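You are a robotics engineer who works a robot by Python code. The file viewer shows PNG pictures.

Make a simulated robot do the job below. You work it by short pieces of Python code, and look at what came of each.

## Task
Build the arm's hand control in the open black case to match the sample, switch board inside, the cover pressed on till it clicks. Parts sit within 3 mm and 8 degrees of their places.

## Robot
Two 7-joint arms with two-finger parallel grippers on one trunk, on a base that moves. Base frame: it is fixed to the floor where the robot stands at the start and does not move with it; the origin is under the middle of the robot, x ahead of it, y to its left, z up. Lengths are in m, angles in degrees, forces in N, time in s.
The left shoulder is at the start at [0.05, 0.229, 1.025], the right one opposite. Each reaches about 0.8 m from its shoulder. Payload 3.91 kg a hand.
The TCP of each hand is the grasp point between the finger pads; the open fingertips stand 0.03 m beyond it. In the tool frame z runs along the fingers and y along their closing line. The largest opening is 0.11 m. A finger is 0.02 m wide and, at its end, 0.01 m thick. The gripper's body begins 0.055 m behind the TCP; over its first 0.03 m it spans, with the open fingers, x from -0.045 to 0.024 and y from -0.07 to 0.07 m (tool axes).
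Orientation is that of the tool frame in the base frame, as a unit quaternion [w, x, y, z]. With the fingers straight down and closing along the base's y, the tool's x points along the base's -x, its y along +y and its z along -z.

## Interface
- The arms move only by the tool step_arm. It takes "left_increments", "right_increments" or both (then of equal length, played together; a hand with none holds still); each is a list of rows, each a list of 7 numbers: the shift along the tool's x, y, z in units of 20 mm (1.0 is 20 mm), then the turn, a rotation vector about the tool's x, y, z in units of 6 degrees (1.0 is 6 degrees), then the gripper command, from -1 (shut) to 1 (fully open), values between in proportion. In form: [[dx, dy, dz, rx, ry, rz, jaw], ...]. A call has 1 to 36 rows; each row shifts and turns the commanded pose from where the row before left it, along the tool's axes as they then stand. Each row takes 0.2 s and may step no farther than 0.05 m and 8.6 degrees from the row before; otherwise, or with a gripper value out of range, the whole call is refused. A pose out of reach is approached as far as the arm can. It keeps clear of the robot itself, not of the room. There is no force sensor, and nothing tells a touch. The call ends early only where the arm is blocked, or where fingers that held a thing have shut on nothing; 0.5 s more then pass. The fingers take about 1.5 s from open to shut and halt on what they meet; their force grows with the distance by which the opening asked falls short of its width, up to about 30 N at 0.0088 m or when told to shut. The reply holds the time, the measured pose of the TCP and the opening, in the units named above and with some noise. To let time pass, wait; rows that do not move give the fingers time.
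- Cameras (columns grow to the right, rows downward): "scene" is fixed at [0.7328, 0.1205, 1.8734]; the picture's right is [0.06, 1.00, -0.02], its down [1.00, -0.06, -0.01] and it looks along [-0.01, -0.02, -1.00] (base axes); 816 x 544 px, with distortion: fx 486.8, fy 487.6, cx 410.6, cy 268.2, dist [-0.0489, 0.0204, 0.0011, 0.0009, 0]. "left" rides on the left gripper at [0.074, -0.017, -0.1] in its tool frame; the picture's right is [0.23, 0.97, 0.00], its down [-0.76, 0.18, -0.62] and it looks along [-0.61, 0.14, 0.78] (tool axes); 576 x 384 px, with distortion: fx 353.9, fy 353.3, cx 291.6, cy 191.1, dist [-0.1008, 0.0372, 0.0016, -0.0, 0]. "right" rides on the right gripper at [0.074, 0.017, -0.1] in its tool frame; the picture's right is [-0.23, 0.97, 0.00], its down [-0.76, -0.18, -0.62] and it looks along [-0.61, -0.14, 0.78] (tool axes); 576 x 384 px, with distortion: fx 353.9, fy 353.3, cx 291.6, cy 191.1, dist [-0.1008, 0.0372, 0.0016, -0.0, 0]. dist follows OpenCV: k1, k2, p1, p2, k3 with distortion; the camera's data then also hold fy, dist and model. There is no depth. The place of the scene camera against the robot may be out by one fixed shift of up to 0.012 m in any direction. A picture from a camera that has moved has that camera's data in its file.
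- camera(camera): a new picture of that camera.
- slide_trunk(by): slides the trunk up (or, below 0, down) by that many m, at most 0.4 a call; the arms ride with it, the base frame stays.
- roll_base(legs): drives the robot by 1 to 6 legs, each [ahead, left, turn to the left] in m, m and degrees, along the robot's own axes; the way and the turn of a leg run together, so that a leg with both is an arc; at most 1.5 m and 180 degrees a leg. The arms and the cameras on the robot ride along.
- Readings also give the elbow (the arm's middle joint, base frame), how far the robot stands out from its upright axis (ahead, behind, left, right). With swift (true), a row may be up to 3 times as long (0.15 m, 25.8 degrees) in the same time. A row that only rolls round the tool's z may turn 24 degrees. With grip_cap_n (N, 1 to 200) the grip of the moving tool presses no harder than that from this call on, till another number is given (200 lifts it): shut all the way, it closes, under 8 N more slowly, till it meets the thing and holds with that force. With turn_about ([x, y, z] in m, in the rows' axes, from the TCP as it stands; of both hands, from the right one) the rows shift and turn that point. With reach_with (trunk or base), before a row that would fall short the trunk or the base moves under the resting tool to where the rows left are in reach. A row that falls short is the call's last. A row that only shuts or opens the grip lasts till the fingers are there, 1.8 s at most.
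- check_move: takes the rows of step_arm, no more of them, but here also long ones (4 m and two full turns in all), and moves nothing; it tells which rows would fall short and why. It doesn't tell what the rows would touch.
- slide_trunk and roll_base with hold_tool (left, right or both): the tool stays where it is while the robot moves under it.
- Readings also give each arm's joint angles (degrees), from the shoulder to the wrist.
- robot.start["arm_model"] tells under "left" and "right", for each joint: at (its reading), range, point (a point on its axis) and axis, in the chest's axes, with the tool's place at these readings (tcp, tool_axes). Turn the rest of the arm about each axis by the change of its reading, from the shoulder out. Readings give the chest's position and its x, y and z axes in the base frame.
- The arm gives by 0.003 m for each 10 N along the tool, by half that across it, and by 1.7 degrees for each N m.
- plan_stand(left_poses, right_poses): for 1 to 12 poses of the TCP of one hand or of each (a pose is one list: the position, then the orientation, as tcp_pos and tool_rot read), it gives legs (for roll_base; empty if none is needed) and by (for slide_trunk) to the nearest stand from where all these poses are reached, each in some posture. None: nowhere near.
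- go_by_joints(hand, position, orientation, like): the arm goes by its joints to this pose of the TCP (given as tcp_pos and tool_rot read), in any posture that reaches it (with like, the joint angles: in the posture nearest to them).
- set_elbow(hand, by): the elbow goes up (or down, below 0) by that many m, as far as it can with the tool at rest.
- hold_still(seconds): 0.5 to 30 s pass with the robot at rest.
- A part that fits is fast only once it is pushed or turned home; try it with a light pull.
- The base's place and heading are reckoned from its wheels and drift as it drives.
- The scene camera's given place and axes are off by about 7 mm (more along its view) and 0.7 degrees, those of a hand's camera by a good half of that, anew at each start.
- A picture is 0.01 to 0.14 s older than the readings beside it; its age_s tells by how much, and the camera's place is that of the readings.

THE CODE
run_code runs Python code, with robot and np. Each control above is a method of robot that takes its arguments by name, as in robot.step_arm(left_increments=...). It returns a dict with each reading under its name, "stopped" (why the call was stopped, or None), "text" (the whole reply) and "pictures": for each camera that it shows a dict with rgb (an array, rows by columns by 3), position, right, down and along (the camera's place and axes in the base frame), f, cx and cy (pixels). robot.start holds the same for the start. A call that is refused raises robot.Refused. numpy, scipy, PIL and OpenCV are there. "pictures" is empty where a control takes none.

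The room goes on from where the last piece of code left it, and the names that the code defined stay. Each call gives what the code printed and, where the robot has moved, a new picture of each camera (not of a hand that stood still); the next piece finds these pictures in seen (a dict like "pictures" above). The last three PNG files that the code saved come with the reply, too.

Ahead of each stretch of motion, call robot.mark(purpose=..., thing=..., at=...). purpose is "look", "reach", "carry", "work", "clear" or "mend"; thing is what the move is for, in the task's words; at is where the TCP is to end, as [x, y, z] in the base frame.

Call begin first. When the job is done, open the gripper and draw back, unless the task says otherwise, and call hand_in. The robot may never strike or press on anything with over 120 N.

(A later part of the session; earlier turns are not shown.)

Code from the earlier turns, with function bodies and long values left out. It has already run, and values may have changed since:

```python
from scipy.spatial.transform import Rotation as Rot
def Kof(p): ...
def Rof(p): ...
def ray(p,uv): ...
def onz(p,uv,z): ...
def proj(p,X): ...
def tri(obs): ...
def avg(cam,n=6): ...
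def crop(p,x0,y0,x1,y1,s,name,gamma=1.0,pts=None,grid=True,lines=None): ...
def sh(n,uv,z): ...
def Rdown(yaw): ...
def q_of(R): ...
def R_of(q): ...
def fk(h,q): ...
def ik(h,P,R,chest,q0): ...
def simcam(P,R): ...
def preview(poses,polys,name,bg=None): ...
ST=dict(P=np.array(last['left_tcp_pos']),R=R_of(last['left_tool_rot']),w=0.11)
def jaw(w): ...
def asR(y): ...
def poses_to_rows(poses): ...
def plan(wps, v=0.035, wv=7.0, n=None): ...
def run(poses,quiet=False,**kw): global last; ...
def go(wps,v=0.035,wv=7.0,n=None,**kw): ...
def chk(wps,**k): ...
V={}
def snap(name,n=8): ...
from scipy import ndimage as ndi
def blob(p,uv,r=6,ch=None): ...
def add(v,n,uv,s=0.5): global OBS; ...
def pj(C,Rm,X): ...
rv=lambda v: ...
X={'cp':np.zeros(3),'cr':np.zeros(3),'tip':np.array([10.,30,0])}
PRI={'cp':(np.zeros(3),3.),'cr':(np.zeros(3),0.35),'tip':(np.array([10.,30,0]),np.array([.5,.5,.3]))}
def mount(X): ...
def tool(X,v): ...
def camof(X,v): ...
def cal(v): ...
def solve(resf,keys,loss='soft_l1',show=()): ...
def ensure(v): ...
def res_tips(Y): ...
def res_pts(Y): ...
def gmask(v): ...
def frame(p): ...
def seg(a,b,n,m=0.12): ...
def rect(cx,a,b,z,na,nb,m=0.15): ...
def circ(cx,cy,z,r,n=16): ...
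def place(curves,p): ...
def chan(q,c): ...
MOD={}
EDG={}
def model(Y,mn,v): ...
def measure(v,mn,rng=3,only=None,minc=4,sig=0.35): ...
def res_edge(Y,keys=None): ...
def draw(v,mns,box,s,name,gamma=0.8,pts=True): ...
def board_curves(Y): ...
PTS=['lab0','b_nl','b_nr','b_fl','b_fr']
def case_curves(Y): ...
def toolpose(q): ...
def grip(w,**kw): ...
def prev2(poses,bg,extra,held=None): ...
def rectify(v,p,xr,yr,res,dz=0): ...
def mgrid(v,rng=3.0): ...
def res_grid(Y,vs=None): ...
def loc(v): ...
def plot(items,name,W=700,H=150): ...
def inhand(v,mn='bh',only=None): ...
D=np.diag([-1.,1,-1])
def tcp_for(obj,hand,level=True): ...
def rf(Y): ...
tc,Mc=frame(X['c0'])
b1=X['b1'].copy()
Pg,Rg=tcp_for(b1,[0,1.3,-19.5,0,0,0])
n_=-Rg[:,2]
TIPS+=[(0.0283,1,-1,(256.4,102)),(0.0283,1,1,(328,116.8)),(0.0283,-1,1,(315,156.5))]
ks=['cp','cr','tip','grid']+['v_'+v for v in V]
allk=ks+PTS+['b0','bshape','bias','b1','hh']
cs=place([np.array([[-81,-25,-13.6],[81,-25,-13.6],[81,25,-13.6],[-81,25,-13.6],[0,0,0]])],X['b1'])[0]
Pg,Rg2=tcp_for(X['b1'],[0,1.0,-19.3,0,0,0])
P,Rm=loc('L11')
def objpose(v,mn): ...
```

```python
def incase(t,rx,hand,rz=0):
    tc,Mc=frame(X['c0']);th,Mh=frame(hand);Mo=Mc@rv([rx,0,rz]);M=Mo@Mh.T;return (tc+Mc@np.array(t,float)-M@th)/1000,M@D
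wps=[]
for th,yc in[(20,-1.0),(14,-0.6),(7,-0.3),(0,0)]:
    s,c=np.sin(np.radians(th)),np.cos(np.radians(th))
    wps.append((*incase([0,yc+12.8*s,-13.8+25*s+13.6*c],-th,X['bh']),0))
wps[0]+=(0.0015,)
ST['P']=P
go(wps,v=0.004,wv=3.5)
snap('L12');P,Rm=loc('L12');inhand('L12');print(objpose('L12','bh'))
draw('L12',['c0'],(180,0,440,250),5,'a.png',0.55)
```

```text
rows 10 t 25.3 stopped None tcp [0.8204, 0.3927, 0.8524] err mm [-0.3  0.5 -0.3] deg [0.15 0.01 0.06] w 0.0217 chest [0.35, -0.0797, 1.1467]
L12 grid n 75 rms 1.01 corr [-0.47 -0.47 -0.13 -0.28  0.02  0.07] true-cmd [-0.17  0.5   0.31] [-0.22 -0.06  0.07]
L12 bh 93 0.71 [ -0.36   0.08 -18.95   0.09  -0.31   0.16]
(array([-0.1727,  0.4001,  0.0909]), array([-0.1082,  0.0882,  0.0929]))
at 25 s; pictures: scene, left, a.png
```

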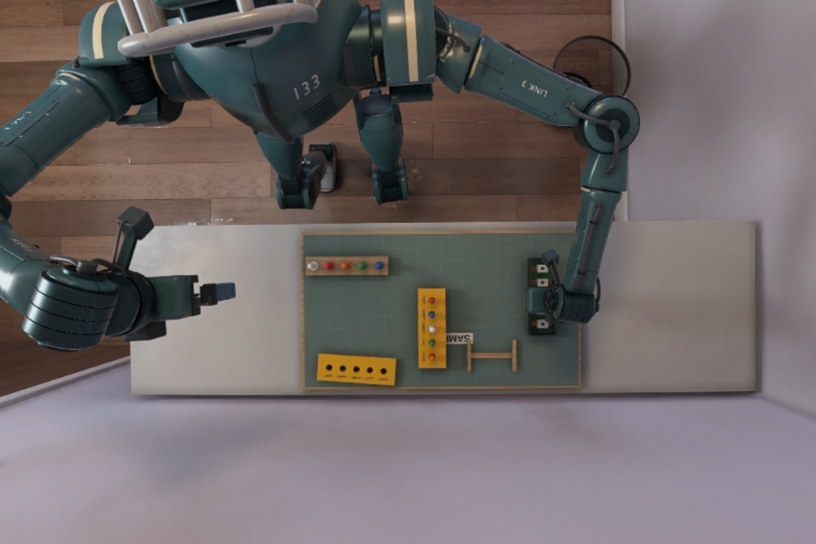

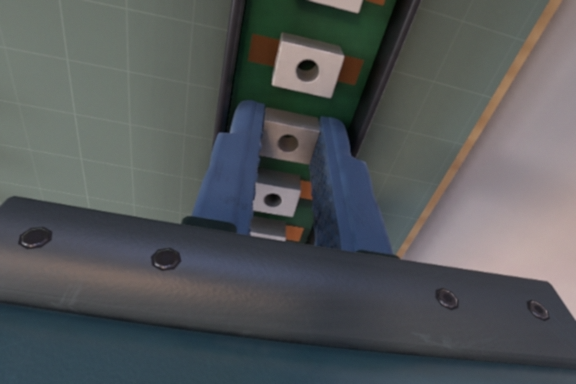

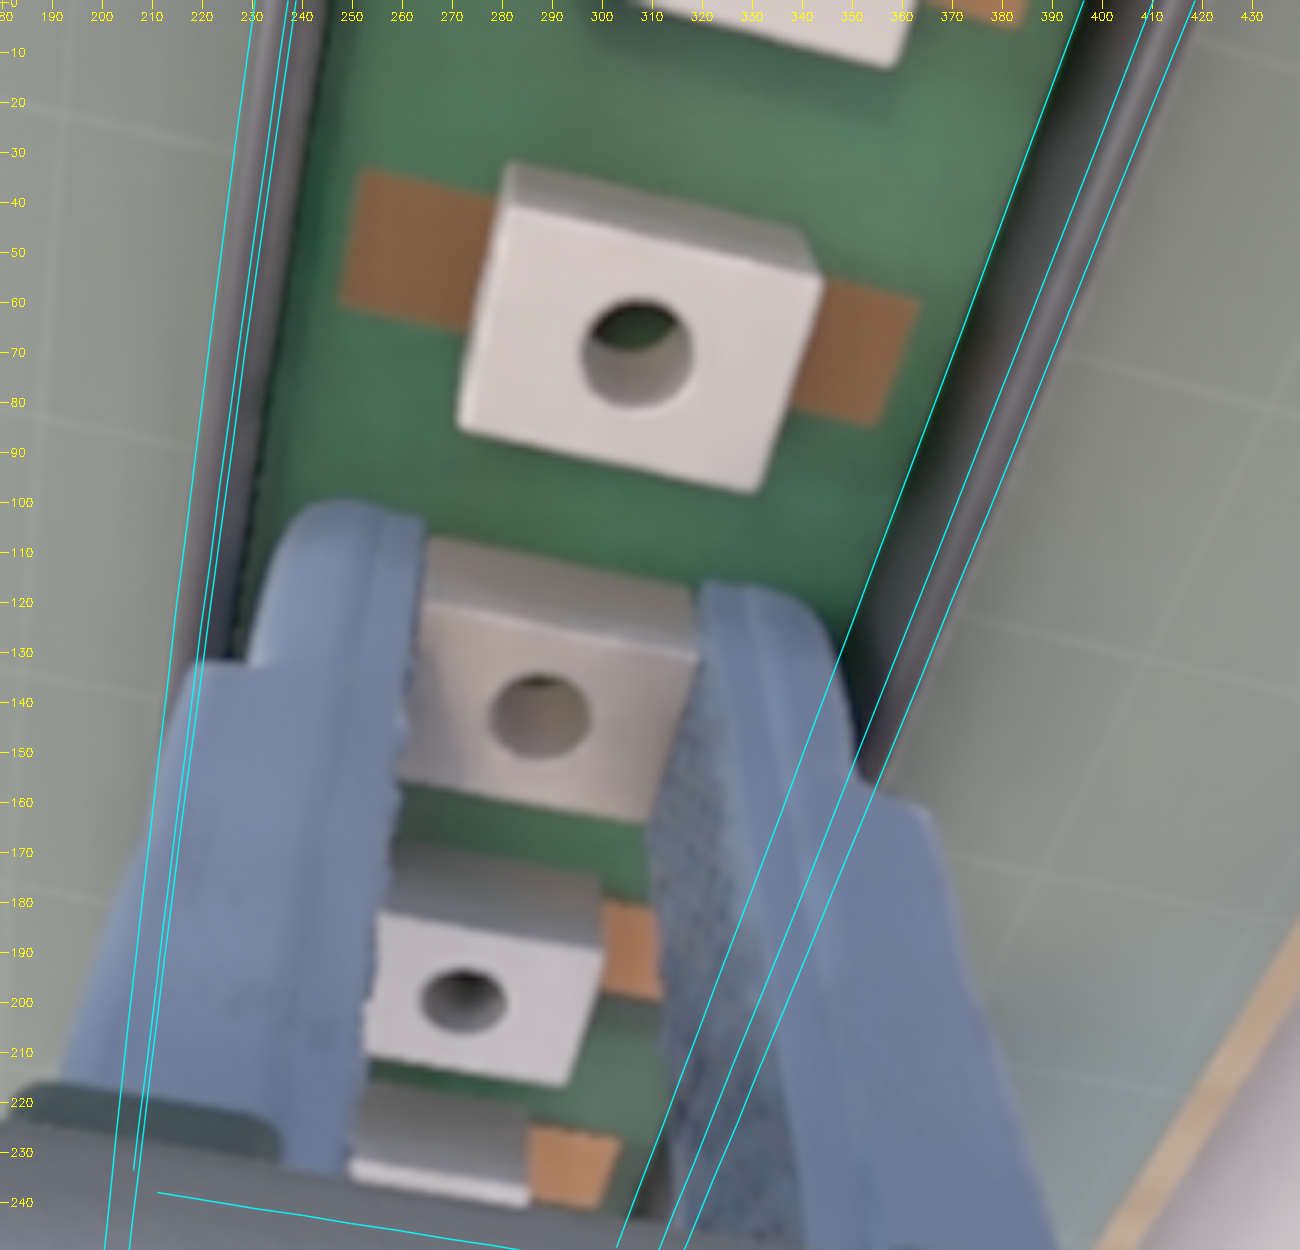

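```python
tgt=ST['P']+[0,0,-0.0065]
robot.mark(purpose='work',thing='switch board',at=tgt.tolist())
go([(tgt,ST['R'],0)],v=0.003)
snap('L13');P,Rm=loc('L13');inhand('L13');print(objpose('L13','bh'))
```

```text
rows 4 t 26.2 stopped None tcp [0.8199, 0.3938, 0.8497] err mm [-0.8  1.6  3.5] deg [0.15 0.01 0.06] w 0.0217 chest [0.3495, -0.0801, 1.1469]
L13 grid n 67 rms 0.93 corr [-0.11 -1.05 -0.18  0.03  0.05  0.  ] true-cmd [0.02 0.45 3.56] [ 0.09 -0.03  0.06]
L13 bh 93 0.62 [ -0.32   0.11 -19.04   0.06  -0.43   0.01]
(array([ 0.0492,  0.4935, -3.25  ]), array([ 0.0834, -0.0061,  0.0479]))
at 26 s; pictures: scene, left
```

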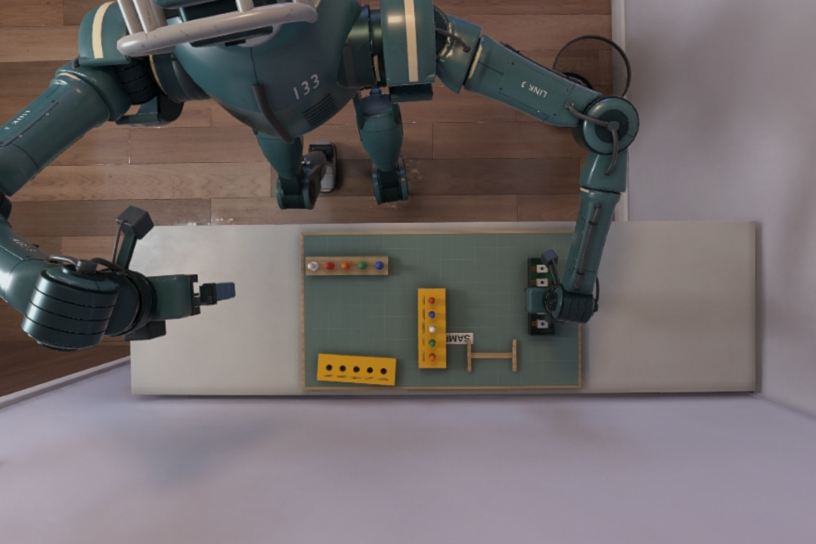

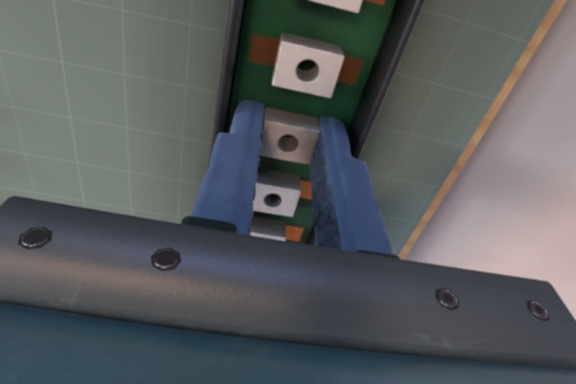

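```python
t_,r_=objpose('L13','bh');tc,Mc=frame(X['c0']);X['b2']=np.r_[tc+Mc@t_,X['c0'][3]+r_[2]];MOD['b2']=(board_curves,'b2',False);print(X['b2'])
rk=onz(cal('L1'),[(140,10),(166,17.5),(193,24.5),(219.5,32),(245,40)],0.829);print(rk)
YW=X['grid'][3]
robot.mark(purpose='clear',thing='switch board',at=[0.82,0.393,0.88])
P0=ST['P']+[0,0,0.003]
run([(P0,ST['R'],0.0262),(P0,ST['R'],0.0262)])
tgt=np.array([rk[1][0]-0.012,rk[1][1]+0.04,0.945])
robot.mark(purpose='reach',thing='red button',at=[rk[1][0],rk[1][1],0.875])
wps=[(P0+[0,0,0.022],YW,0.0262,0.014),([0.80,0.35,0.925],YW,0.0262),([0.745,0.16,0.95],YW,0.0262),(tgt,YW,0.0262)]
chk(wps,v=0.045)
go(wps,v=0.045)
snap('K1');loc('K1')
crop(V['K1'],120,20,420,200,5,'a.png',0.8)
```

```text
[820.4463 392.9462 830.75    -2.9266]
[[ 0.7264 -0.099   0.829 ]
 [ 0.7288 -0.064   0.829 ]
 [ 0.7301 -0.0272  0.829 ]
 [ 0.7322  0.0094  0.829 ]
 [ 0.7351  0.0454  0.829 ]]
rows 2 t 26.7 stopped None tcp [0.82, 0.3942, 0.8495] err mm [-0.7  2.   0.3] deg [0.15 0.01 0.06] w 0.0262 chest [0.3499, -0.0796, 1.1467]
every row is in reach
rows 15 t 30.2 stopped None tcp [0.7167, -0.0237, 0.9437] err mm [-0.1  0.3 -1.3] deg [ 0.11 -0.    0.02] w 0.0266 chest [0.3497, -0.0785, 1.1435]
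K1 grid n 193 rms 0.62 corr [-0.12 -0.54  0.3   0.09  0.    0.03] true-cmd [ 0.31 -0.07 -0.69] [0.16 0.   0.01]
at 30 s; pictures: scene, left, a.png
```

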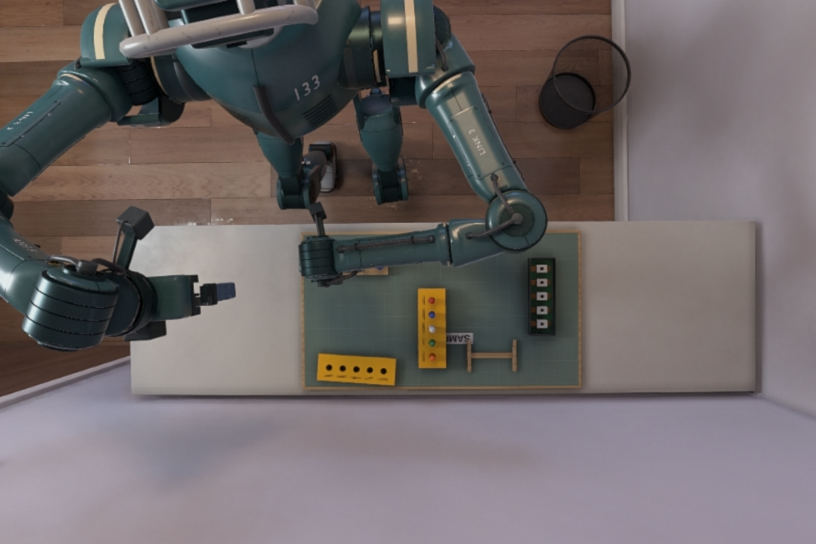

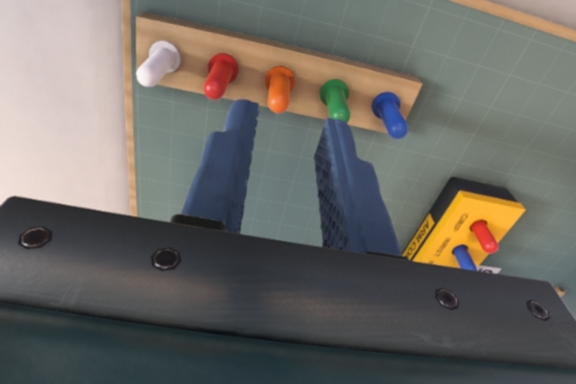

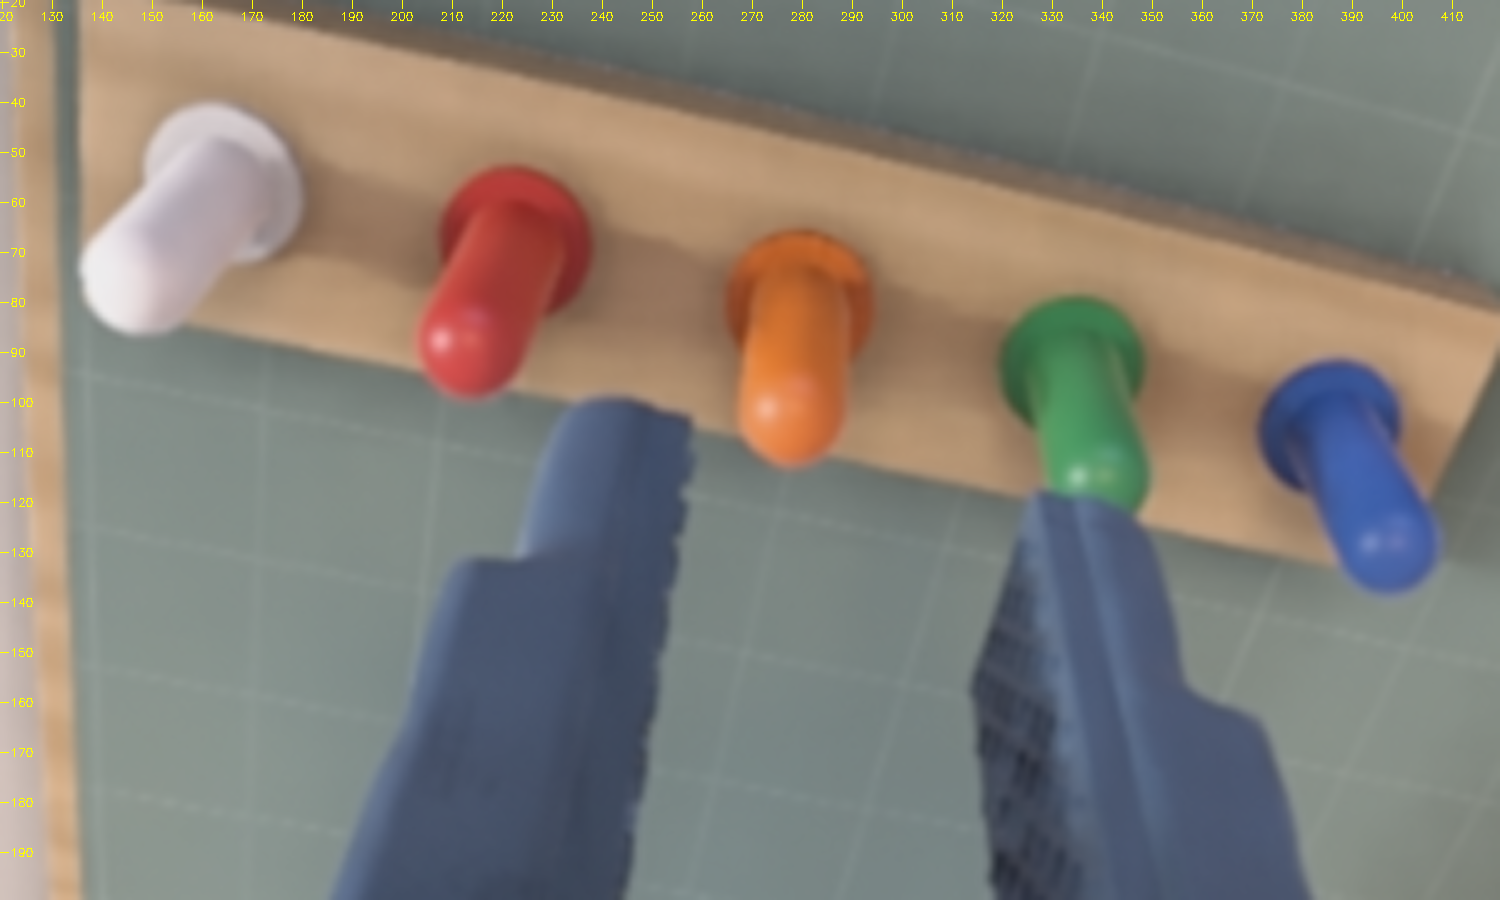

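```python
def button_curves(Y,c):
    rf_,tf,rb,hb=Y['kshape'];a=np.arctan2(c[1],c[0]);rad=np.radians
    arc=lambda r,z,a0,a1,n:np.c_[r*np.cos(a+rad(np.linspace(a0,a1,n))),r*np.sin(a+rad(np.linspace(a0,a1,n))),np.full(n,z)]
    b=np.arccos(rb/np.hypot(c[0],c[1]));ln=lambda s,z0,z1:np.c_[np.full(8,rb*np.cos(a+s*b)),np.full(8,rb*np.sin(a+s*b)),np.linspace(z0,z1,8)]
    o=np.array([0,0,hb]);w=c-o;dist=np.linalg.norm(w);w=w/dist;e1=np.cross([0,0,1],w);e1/=np.linalg.norm(e1);e2=np.cross(w,e1)
    t=rad(np.linspace(10,170,14))[:,None];dome=o+w*rb*rb/dist+rb*(np.cos(t)*e1+np.sin(t)*e2)
    return [arc(rf_,0,-85,85,20),arc(rf_,tf,95,125,4),arc(rf_,tf,-125,-95,4),ln(1,hb*.72,hb),ln(-1,hb,hb*.72),dome],[(0,'rgb')]*6
def model(Y,mn,v):
    fn,key,inh=MOD[mn]
    if inh: p,r=mount(Y);cam=(D@p,D@r)
    else: cam=camof(Y,v)
    if fn.__code__.co_argcount==2: t,M=frame(Y[key]);cs,meta=fn(Y,(cam[0]*1000-t)@M)
    else: cs,meta=fn(Y)
    return place(cs,Y[key]),meta,cam
def measure(v,mn,rng=3,only=None,minc=4,sig=0.35,usemask=True):
    q=V[v];cs,meta,cam=model(X,mn,v);mask=gmask(v) if usemask else np.ones((384,576));out=[];k0=0
    d=np.arange(-rng-1,rng+1.01,0.125)
    for j,(c,(pol,ch)) in enumerate(zip(cs,meta)):
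        uv=pj(*cam,c);T=np.gradient(uv,axis=0)
        if np.linalg.norm(c[0]-c[-1])<1.5*np.linalg.norm(c[0]-c[1]) and len(c)>6: T=np.roll(uv,-1,0)-np.roll(uv,1,0)
        N=np.c_[T[:,1],-T[:,0]];N/=np.linalg.norm(N,axis=1)[:,None]
        if only is None or j in only:
            if 'SP'+ch not in q: q['SP'+ch]=[ndi.spline_filter(a.astype(float)) for a in ([q['f32'][...,k] for k in range(3)] if ch=='rgb' else [chan(q,ch)])]
            for i in range(len(c)):
                u=uv[i]
                if isinstance(only,dict) and only[j] is not None and i not in only[j]:continue
                if not(0<=u[0]<575 and 0<=u[1]<383) or not mask[int(u[1]+.5),int(u[0]+.5)]:continue
                tt=np.array([-N[i,1],N[i,0]])
                pr=np.array([np.mean([ndi.map_coordinates(sp,(u+o*tt+d[:,None]*N[i])[:,::-1].T,prefilter=False,mode='nearest') for o in(-.6,0,.6)],0) for sp in q['SP'+ch]])
                g=pr[:,8:]-pr[:,:-8];gg=g[0]*pol if pol else np.sqrt((g**2).mean(0));k=np.argmax(gg)
                if 1<k<len(gg)-2 and gg[k]>minc:
                    dk=.5*(gg[k-1]-gg[k+1])/(gg[k-1]-2*gg[k]+gg[k+1])
                    out.append((k0+i,*(u+(d[k+4]+dk*.125)*N[i]),*N[i],np.sign(g[0,k])*(ch=='g')))
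        k0+=len(c)
    EDG[(v,mn)]=(np.array(out),sig);return len(out)
COL=['white','red','orange','green','blue']
X['kshape']=np.array([9,2,6,28.]);PRI['kshape']=(X['kshape'].copy(),np.array([1,.3,1,5.]))
for c,u,u1 in zip(COL,[(164.5,56),(223,68.5),(279.5,81),(334,93),(385.5,105)],[(140,10),(166,17.5),(193,24.5),(219.5,32),(245,40)]):
    X[c]=np.r_[onz(cal('K1'),u,0.828)*1000-[0,0,1],0];MOD[c]=(button_curves,c,False);PRI[c]=(X[c].copy(),np.array([9,9,9,.01]))
    print(c,X[c])
print('rack corner',tri([(cal('K1'),np.array((422,83))),(cal('L1'),np.array((263,28)))]))
def samez(Y): 
    A=np.array([Y[c][:3] for c in COL]);return [(A[:,2]-A[:,2].mean())/0.05]
X['kshape'][3]=(tri([(cal('K1'),np.array((278,102))),(cal('K1'),np.array((278,102)))])[0][2] if False else 28)
for rng in(5,3,1.5):
    print([measure('K1',c,rng,sig=.4) for c in COL]+[measure('L1',c,min(rng,2),sig=.5) for c in COL])
    print(solve(lambda Y:res_edge(Y,[k for k in EDG if k[1] in COL])+samez(Y),COL+['kshape'],loss='cauchy',show=COL+['kshape'] if rng<2 else ()))
tg,Mg=frame(X['grid']);print(np.array([(X[c][:3]-tg)@Mg for c in COL]))
draw('K1',COL,(120,20,420,160),5,'a.png');draw('L1',COL,(115,0,275,70),9,'b.png')
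```

```text
white [725.4111 -99.3998 827.       0.    ]
red [727.5135 -63.1142 827.       0.    ]
orange [729.5331 -27.0758 827.       0.    ]
green [731.1568   9.0511 827.       0.    ]
blue [732.8846  45.0632 827.       0.    ]
rack corner (array([0.7155, 0.0665, 0.8212]), [array([ 0. , -0.1]), array([-0. ,  0.1])])
[57, 58, 58, 44, 58, 45, 58, 55, 58, 58]
2.2463116963987684
[58, 57, 56, 40, 58, 42, 55, 53, 58, 58]
0.9657102681020534
[58, 56, 57, 40, 58, 41, 58, 55, 58, 58]
white [725.56 -99.42 827.86  -0.  ] +- [0.09 0.08 0.23 0.01]
red [727.01 -63.12 827.84  -0.  ] +- [0.09 0.05 0.23 0.01]
orange [729.   -27.32 827.85   0.  ] +- [0.1  0.04 0.23 0.01]
green [730.84   8.75 827.84  -0.  ] +- [0.09 0.06 0.23 0.01]
blue [732.7   44.72 827.85   0.  ] +- [0.09 0.07 0.23 0.01]
kshape [ 9.37  1.96  5.89 32.9 ] +- [0.04 0.25 0.03 0.18]
0.696596982372136
[[ -62.5179 -402.1396   15.8888]
 [ -62.9698 -365.8107   15.8715]
 [ -62.8546 -329.9566   15.88  ]
 [ -62.897  -293.8456   15.8716]
 [ -62.9219 -257.8289   15.8792]]
at 30 s; pictures: a.png, b.png
```

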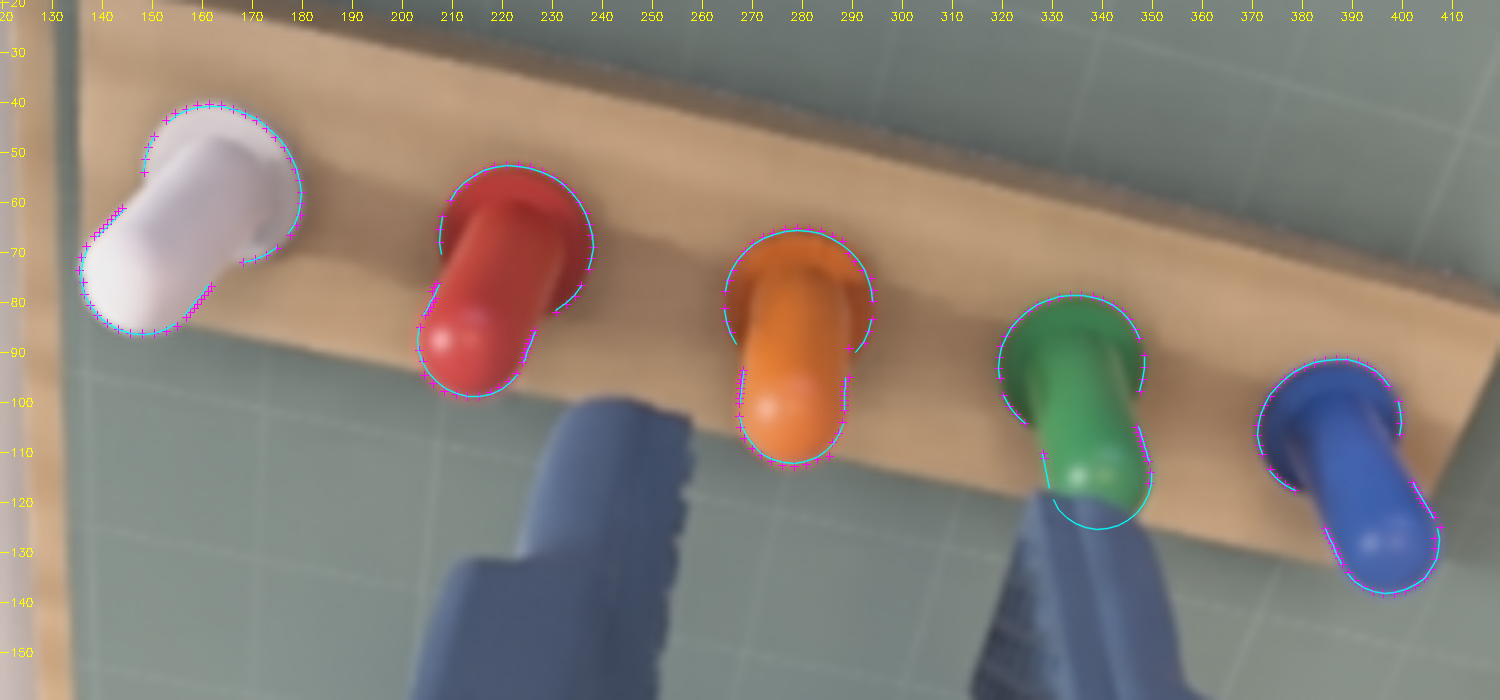

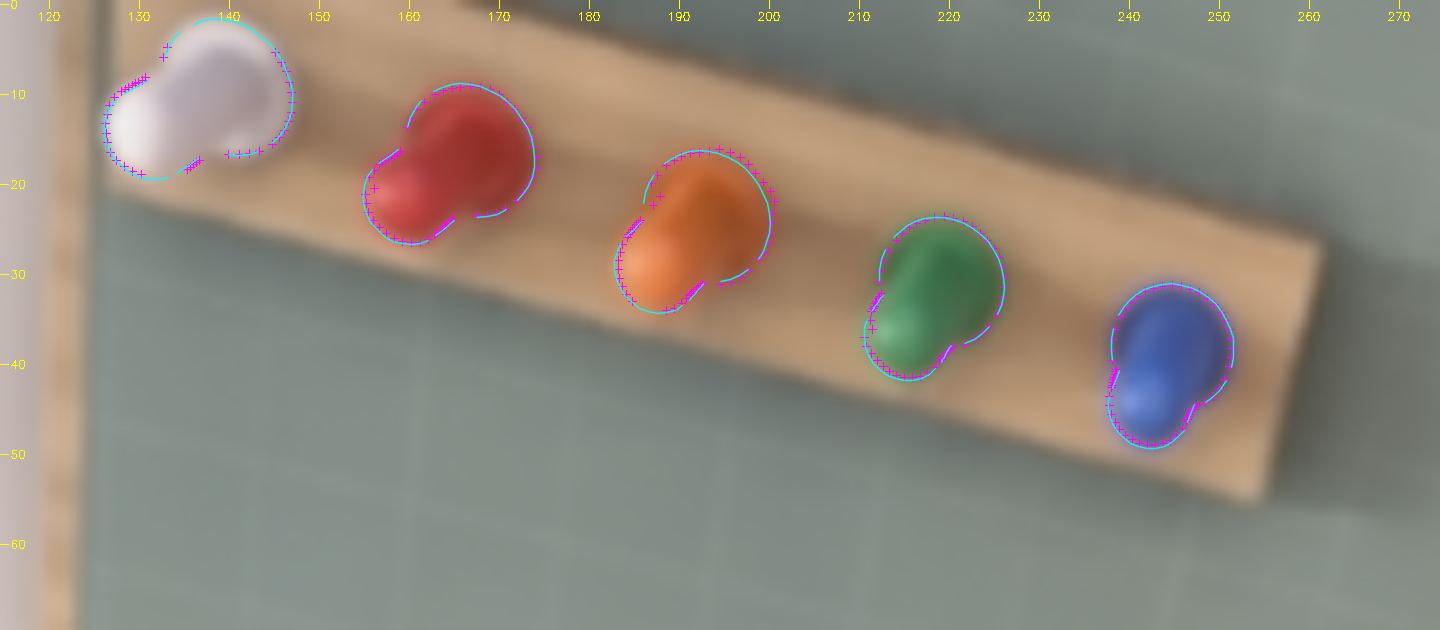

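```python
GH=0.045
G=X['red'][:3]/1000+[0,0,GH]
robot.mark(purpose='reach',thing='red button',at=G.tolist())
go([(G+[0,0,0.034],YW,0.022),(G,YW,0.022,0.014)],v=0.025)
snap('K2');P,Rm=loc('K2');print('off',(P-G)*1000)
draw('K2',COL,(150,40,450,240),4,'a.png')
if np.abs(P-G).max()<0.002:
    grip(0.0,grip_cap_n=15)
    snap('K3');loc('K3');draw('K3',COL,(150,40,450,240),4,'b.png')
```

```text
rows 7 t 32.0 stopped None tcp [0.726, -0.0631, 0.8711] err mm [-1.   0.  -1.7] deg [-0.   -0.11  0.02] w 0.0224 chest [0.3482, -0.0785, 1.1458]
K2 grid n 64 rms 0.77 corr [ 0.65 -0.57  0.36  0.1   0.01  0.07] true-cmd [ 0.51 -0.16 -0.78] [ 0.05 -0.06  0.06]
off [ 0.5055 -0.1587 -0.7831]
rows 1 t 33.1 stopped None tcp [0.7257, -0.0645, 0.8707] err mm [-1.3 -1.4 -2.1] deg [-0.   -0.11  0.02] w 0.0108 chest [0.3481, -0.0784, 1.1457]
K3 grid n 65 rms 0.72 corr [-0.11  0.13  0.52  0.09 -0.01  0.07] true-cmd [-0.11 -0.41 -0.69] [ 0.06 -0.1   0.04]
at 33 s; pictures: scene, left, a.png, b.png
```

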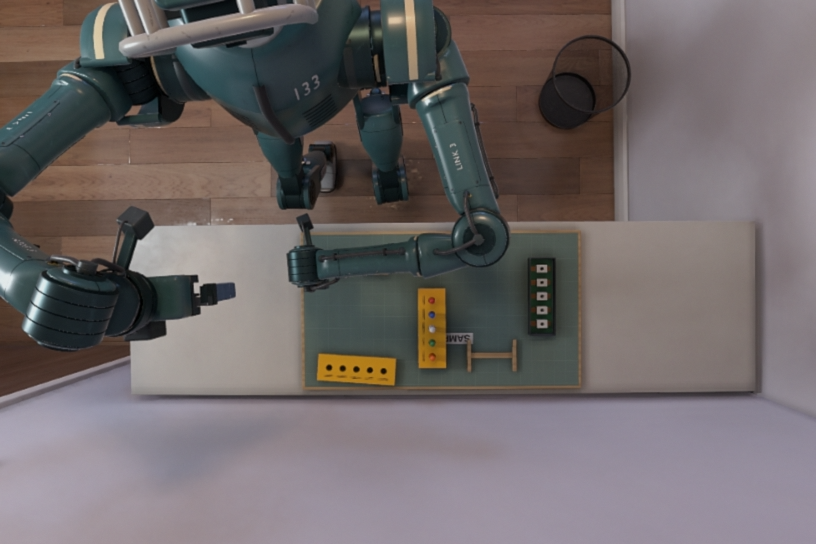

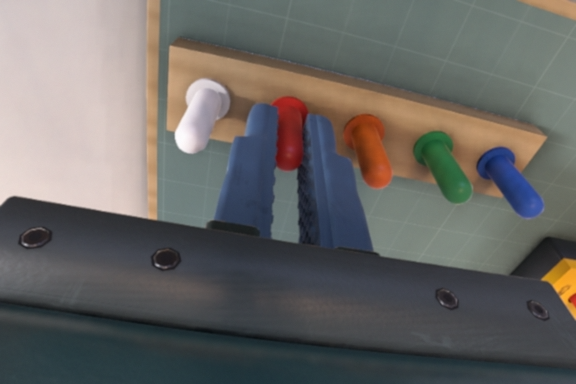

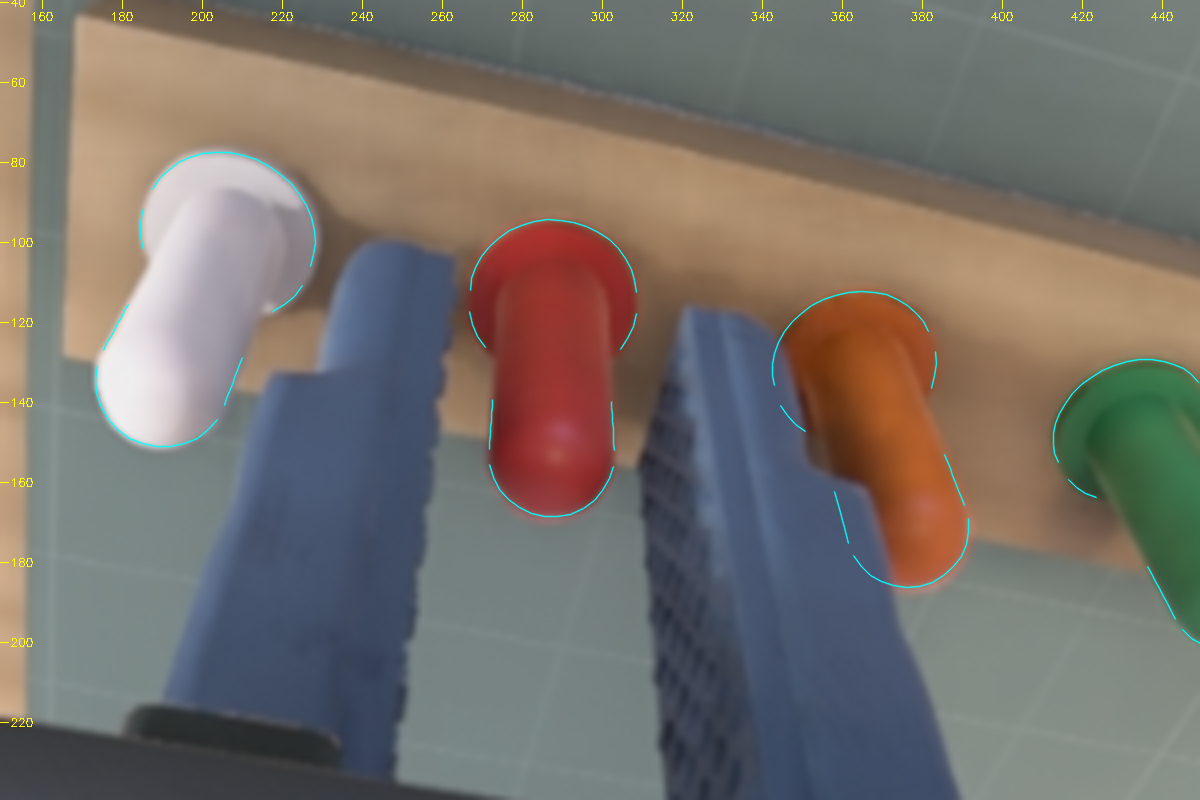

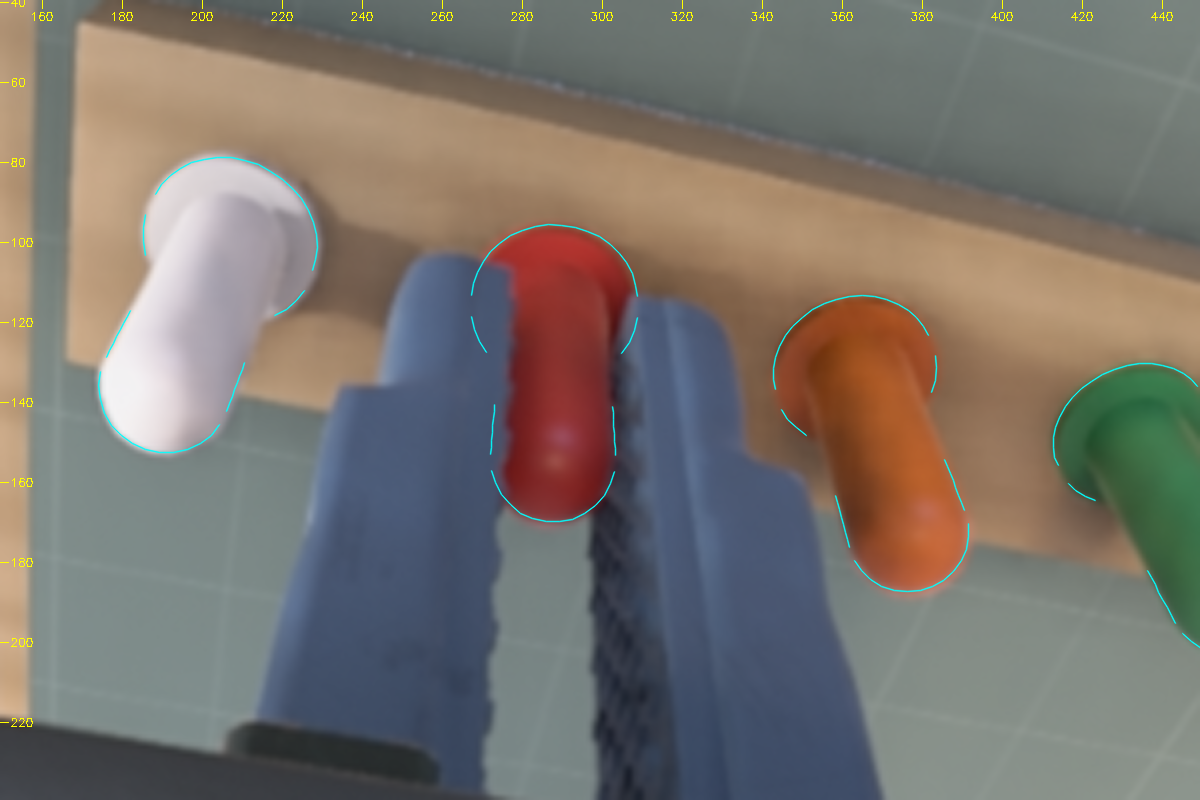

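```python
for c in COL:
    measure('K2',c,1.5,sig=.4)
print(solve(lambda Y:res_edge(Y,[k for k in EDG if k[1] in COL])+samez(Y)+res_grid(Y,['K1','K2','L1']),COL+['kshape','v_K1','v_K2','v_L1'],loss='cauchy',show=COL+['kshape']))
MOD['kh']=(button_curves,'kh',True)
KSEL={0:range(2,18),5:range(3,11)}
def kfit(v,c=None):
    if c:
        P,Rm=tool(X,v);t=D@Rm.T@(X[c][:3]-P*1000);X['kh']=np.r_[t,0,0,0];PRI['kh']=(X['kh'].copy(),np.array([2,2,.03,.01,2,3]));print('expected',t.round(2))
    for rng in(3,1.5):
        n=measure(v,'kh',rng,only=KSEL,usemask=False,sig=.4);e=solve(lambda Y:res_edge(Y,[(v,'kh')]),['kh'],loss='cauchy')
    print(v,'kh',n,round(e,2),X['kh'].round(2))
kfit('K3','red')
def hole(i): t,M=frame(X['b2']);return t+M@[30*(i-2),0,0]
def seat(i):
    # upright hand; the stem's lower part over the hole
    th,Mh=frame(X['kh']);Rm=Rdown(YW);return (hole(i)+[0,0,-8]-Rm@D@(th+Mh@[0,0,-8]))/1000
Pt=seat(4);P0=ST['P']
robot.mark(purpose='carry',thing='red button',at=Pt.tolist())
wps=[(P0+[0,0,0.024],YW,0,0.014),(P0+[0.004,0.008,0.066],YW,0,0.03),([0.755,0.14,0.955],YW,0),(Pt+[-0.012,-0.025,0.062],YW,0),(Pt+[0,0,0.036],YW,0,0.022),(Pt+[0,0,0.019],YW,0,0.012)]
chk(wps,v=0.045)
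go(wps,v=0.045)
snap('K4');P,Rm=loc('K4');kfit('K4');print('off',(P-seat(4))*1000)
draw('K4',['kh','b2','c0'],(200,0,400,200),6,'a.png',0.7)
```

```text
white [725.56 -99.39 827.92   0.  ] +- [0.08 0.07 0.17 0.01]
red [727.1  -63.11 827.88   0.  ] +- [0.08 0.05 0.16 0.01]
orange [728.94 -27.25 827.9   -0.  ] +- [0.08 0.05 0.16 0.01]
green [730.85   8.75 827.86   0.  ] +- [0.07 0.06 0.16 0.01]
blue [732.73  44.75 827.88   0.  ] +- [0.07 0.08 0.15 0.01]
kshape [ 9.4   1.86  5.88 32.73] +- [0.03 0.17 0.02 0.1 ]
0.6592204463213227
expected [  0.11   0.38 -44.27]
K3 kh 22 0.62 [  0.25   0.21 -44.27  -0.    -0.28   0.16]
every row is in reach
rows 21 t 37.6 stopped None tcp [0.8783, 0.3908, 0.8933] err mm [-1.8  1.1 -0.7] deg [-0.23 -0.11 -0.1 ] w 0.0108 chest [0.3481, -0.0784, 1.1463]
K4 grid n 75 rms 0.63 corr [0.09 0.18 0.42 0.   0.06 0.13] true-cmd [-0.79  0.83  0.31] [-0.13 -0.08  0.01]
K4 kh 22 0.77 [  0.05   0.05 -44.27   0.    -0.38   0.5 ]
off [-1.045   0.6739 19.3074]
at 38 s; pictures: scene, left, a.png
```

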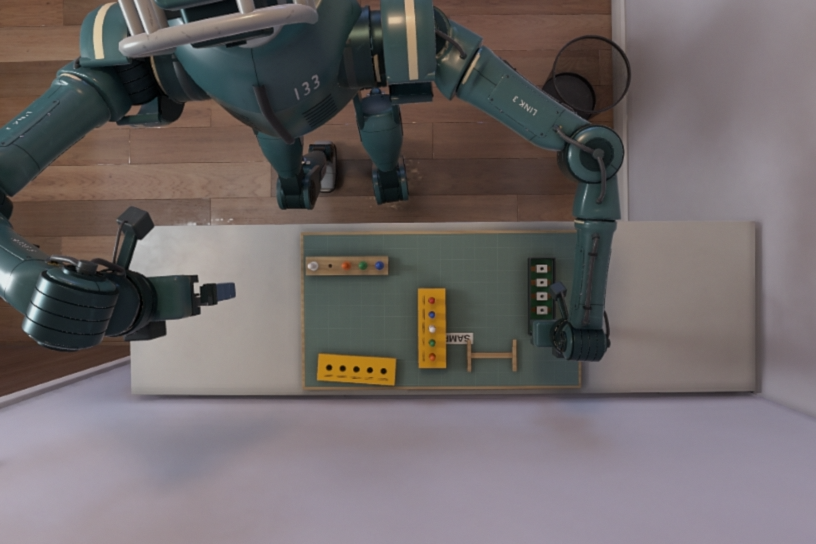

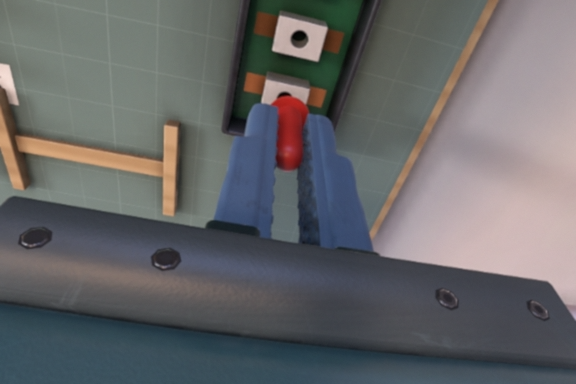

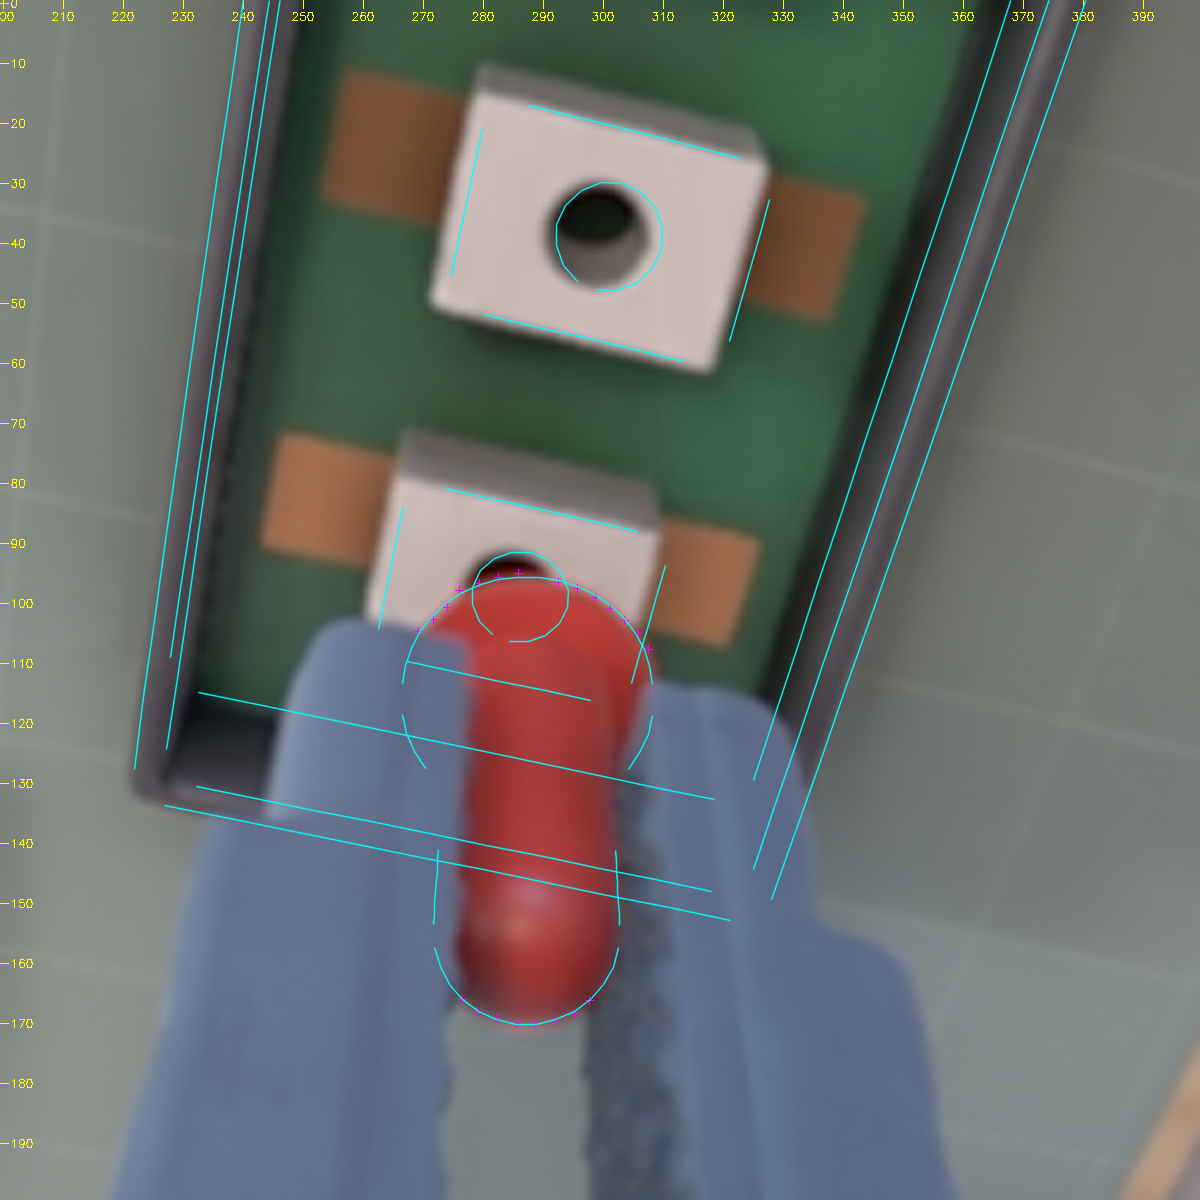

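```python
def bfit(v,i):
    PRI['b2']=(X['b2'].copy(),np.array([1,1,.05,.15]))
    only={j:None for j in range(5*i)};only.update({5*i:[0,1,2],5*i+2:[2,3,4],5*i+3:None})
    for rng in(3,1.5):
        n=measure(v,'b2',rng,only=only);e=solve(lambda Y:res_edge(Y,[(v,'b2')]),['b2'],loss='cauchy')
    tc,Mc=frame(X['c0']);print(v,'b2',n,round(e,2),X['b2'].round(2),'in case',((X['b2'][:3]-tc)@Mc).round(2))
def stem_off(v,i):
    P,Rm=tool(X,v);th,Mh=frame(X['kh']);return P*1000+Rm@D@(th+Mh@[0,0,-8])-(hole(i)+[0,0,-8])
bfit('K4',4);o=stem_off('K4',4);print('stem off',o)
Pc=ST['P']-o/1000
go([(Pc+[0,0,0.014],YW,0),(Pc+[0,0,0.003],YW,0)],v=0.004)
snap('K5');loc('K5');kfit('K5');bfit('K5',4);print('stem off',stem_off('K5',4))
draw('K5',['kh','b2','c0'],(200,0,400,200),6,'a.png',0.7)
```

```text
K4 b2 47 0.45 [820.53 392.02 830.75  -2.99] in case [ 0.18 -0.43 -3.25]
stem off [-1.051   1.5501 19.3124]
rows 6 t 39.1 stopped None tcp [0.88, 0.3887, 0.8773] err mm [-1.2  0.5 -0.4] deg [-0.12 -0.11  0.24] w 0.0108 chest [0.3481, -0.0784, 1.1463]
K5 grid n 64 rms 0.8 corr [-0.87  0.09  0.07 -0.    0.02 -0.04] true-cmd [-1.02  0.59  0.19] [-0.08 -0.11  0.05]
K5 kh 22 0.52 [  0.33   0.09 -44.27  -0.    -0.37  -0.06]
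K5 b2 42 0.62 [820.53 392.   830.74  -3.06] in case [ 0.18 -0.45 -3.26]
stem off [ 0.1501 -0.0882  2.8898]
at 39 s; pictures: scene, left, a.png
```

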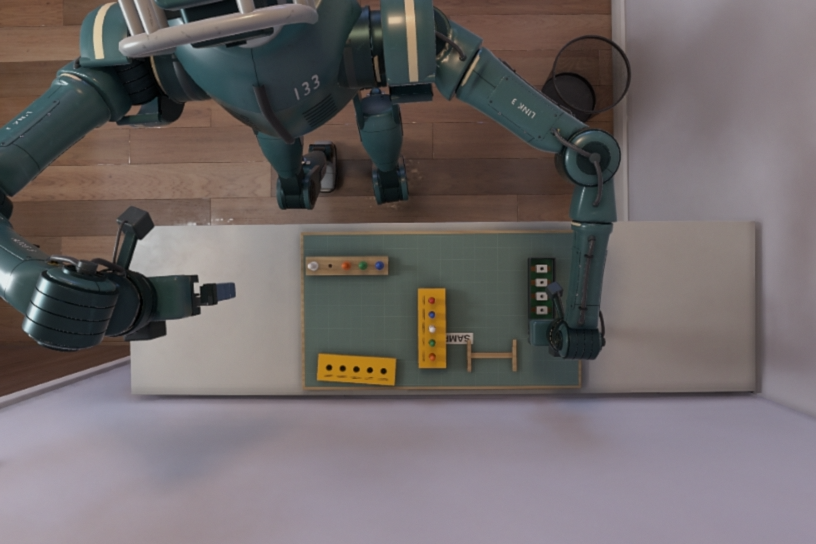

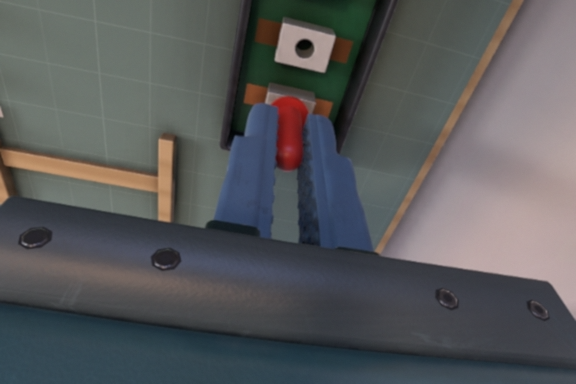

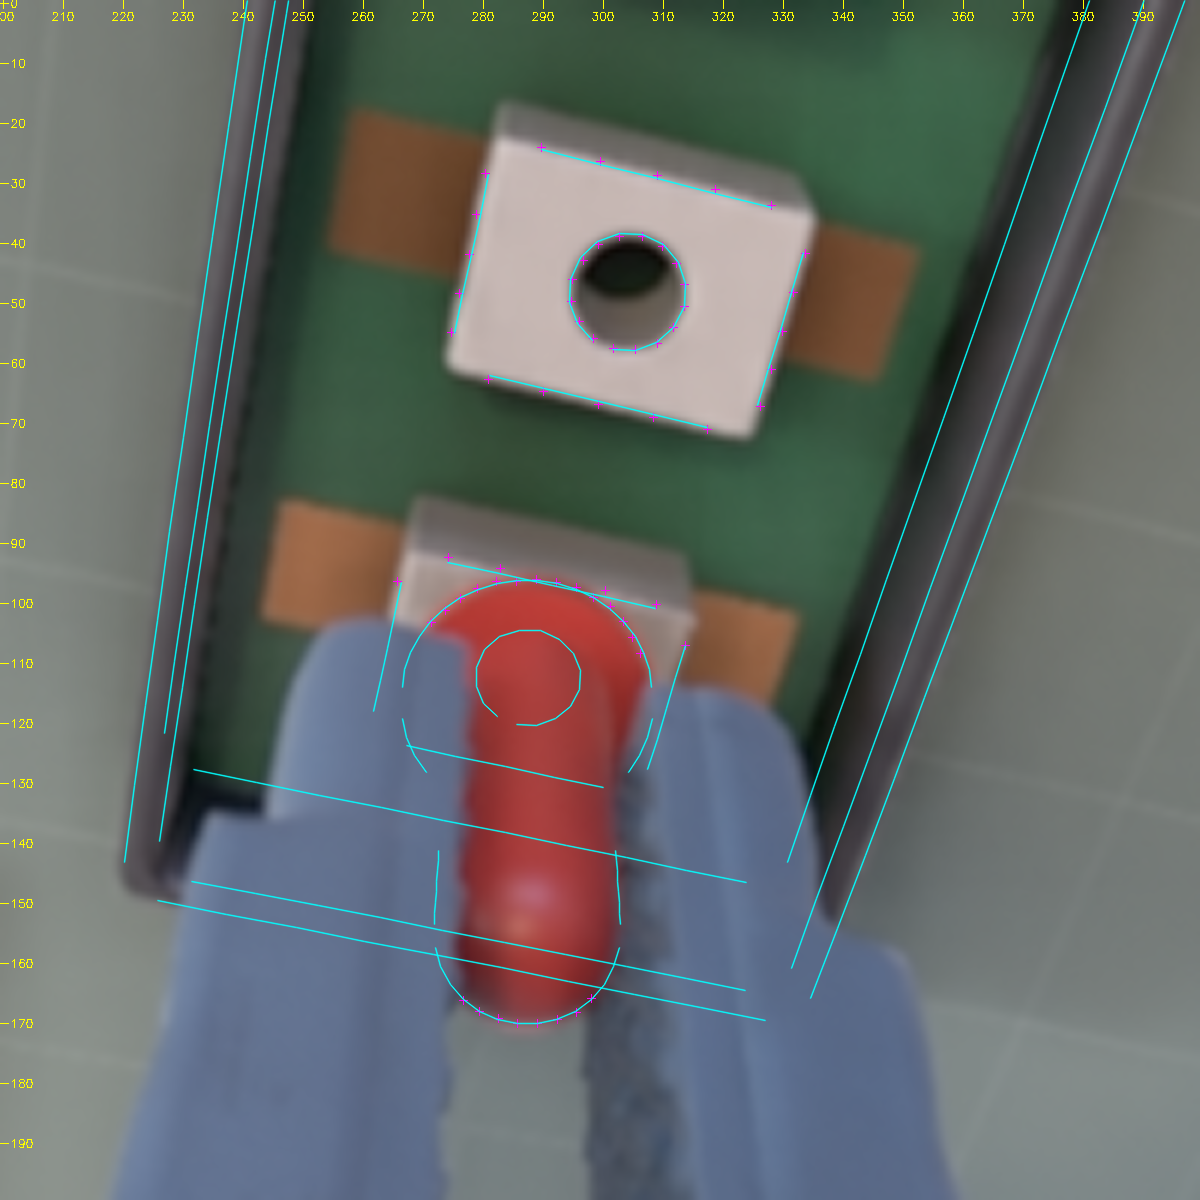

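```python
robot.mark(purpose='work',thing='red button',at=Pc.tolist())
go([(Pc+[0,0,-0.0025],YW,0)],v=0.004)
snap('K6');loc('K6');kfit('K6');print('stem off',stem_off('K6',4))
```

```text
rows 3 t 40.0 stopped None tcp [0.8811, 0.3888, 0.8753] err mm [-0.1  0.6  3.1] deg [-0.12 -0.11  0.24] w 0.0108 chest [0.3492, -0.0802, 1.1461]
K6 grid n 65 rms 0.89 corr [-1.06 -0.1  -0.12  0.07  0.05 -0.03] true-cmd [-0.64  0.51  2.99] [ 0.   -0.1   0.09]
K6 kh 22 0.7 [  0.4    0.27 -44.27   0.    -0.08  -0.2 ]
stem off [0.6232 0.1283 0.1821]
at 40 s; pictures: scene
```

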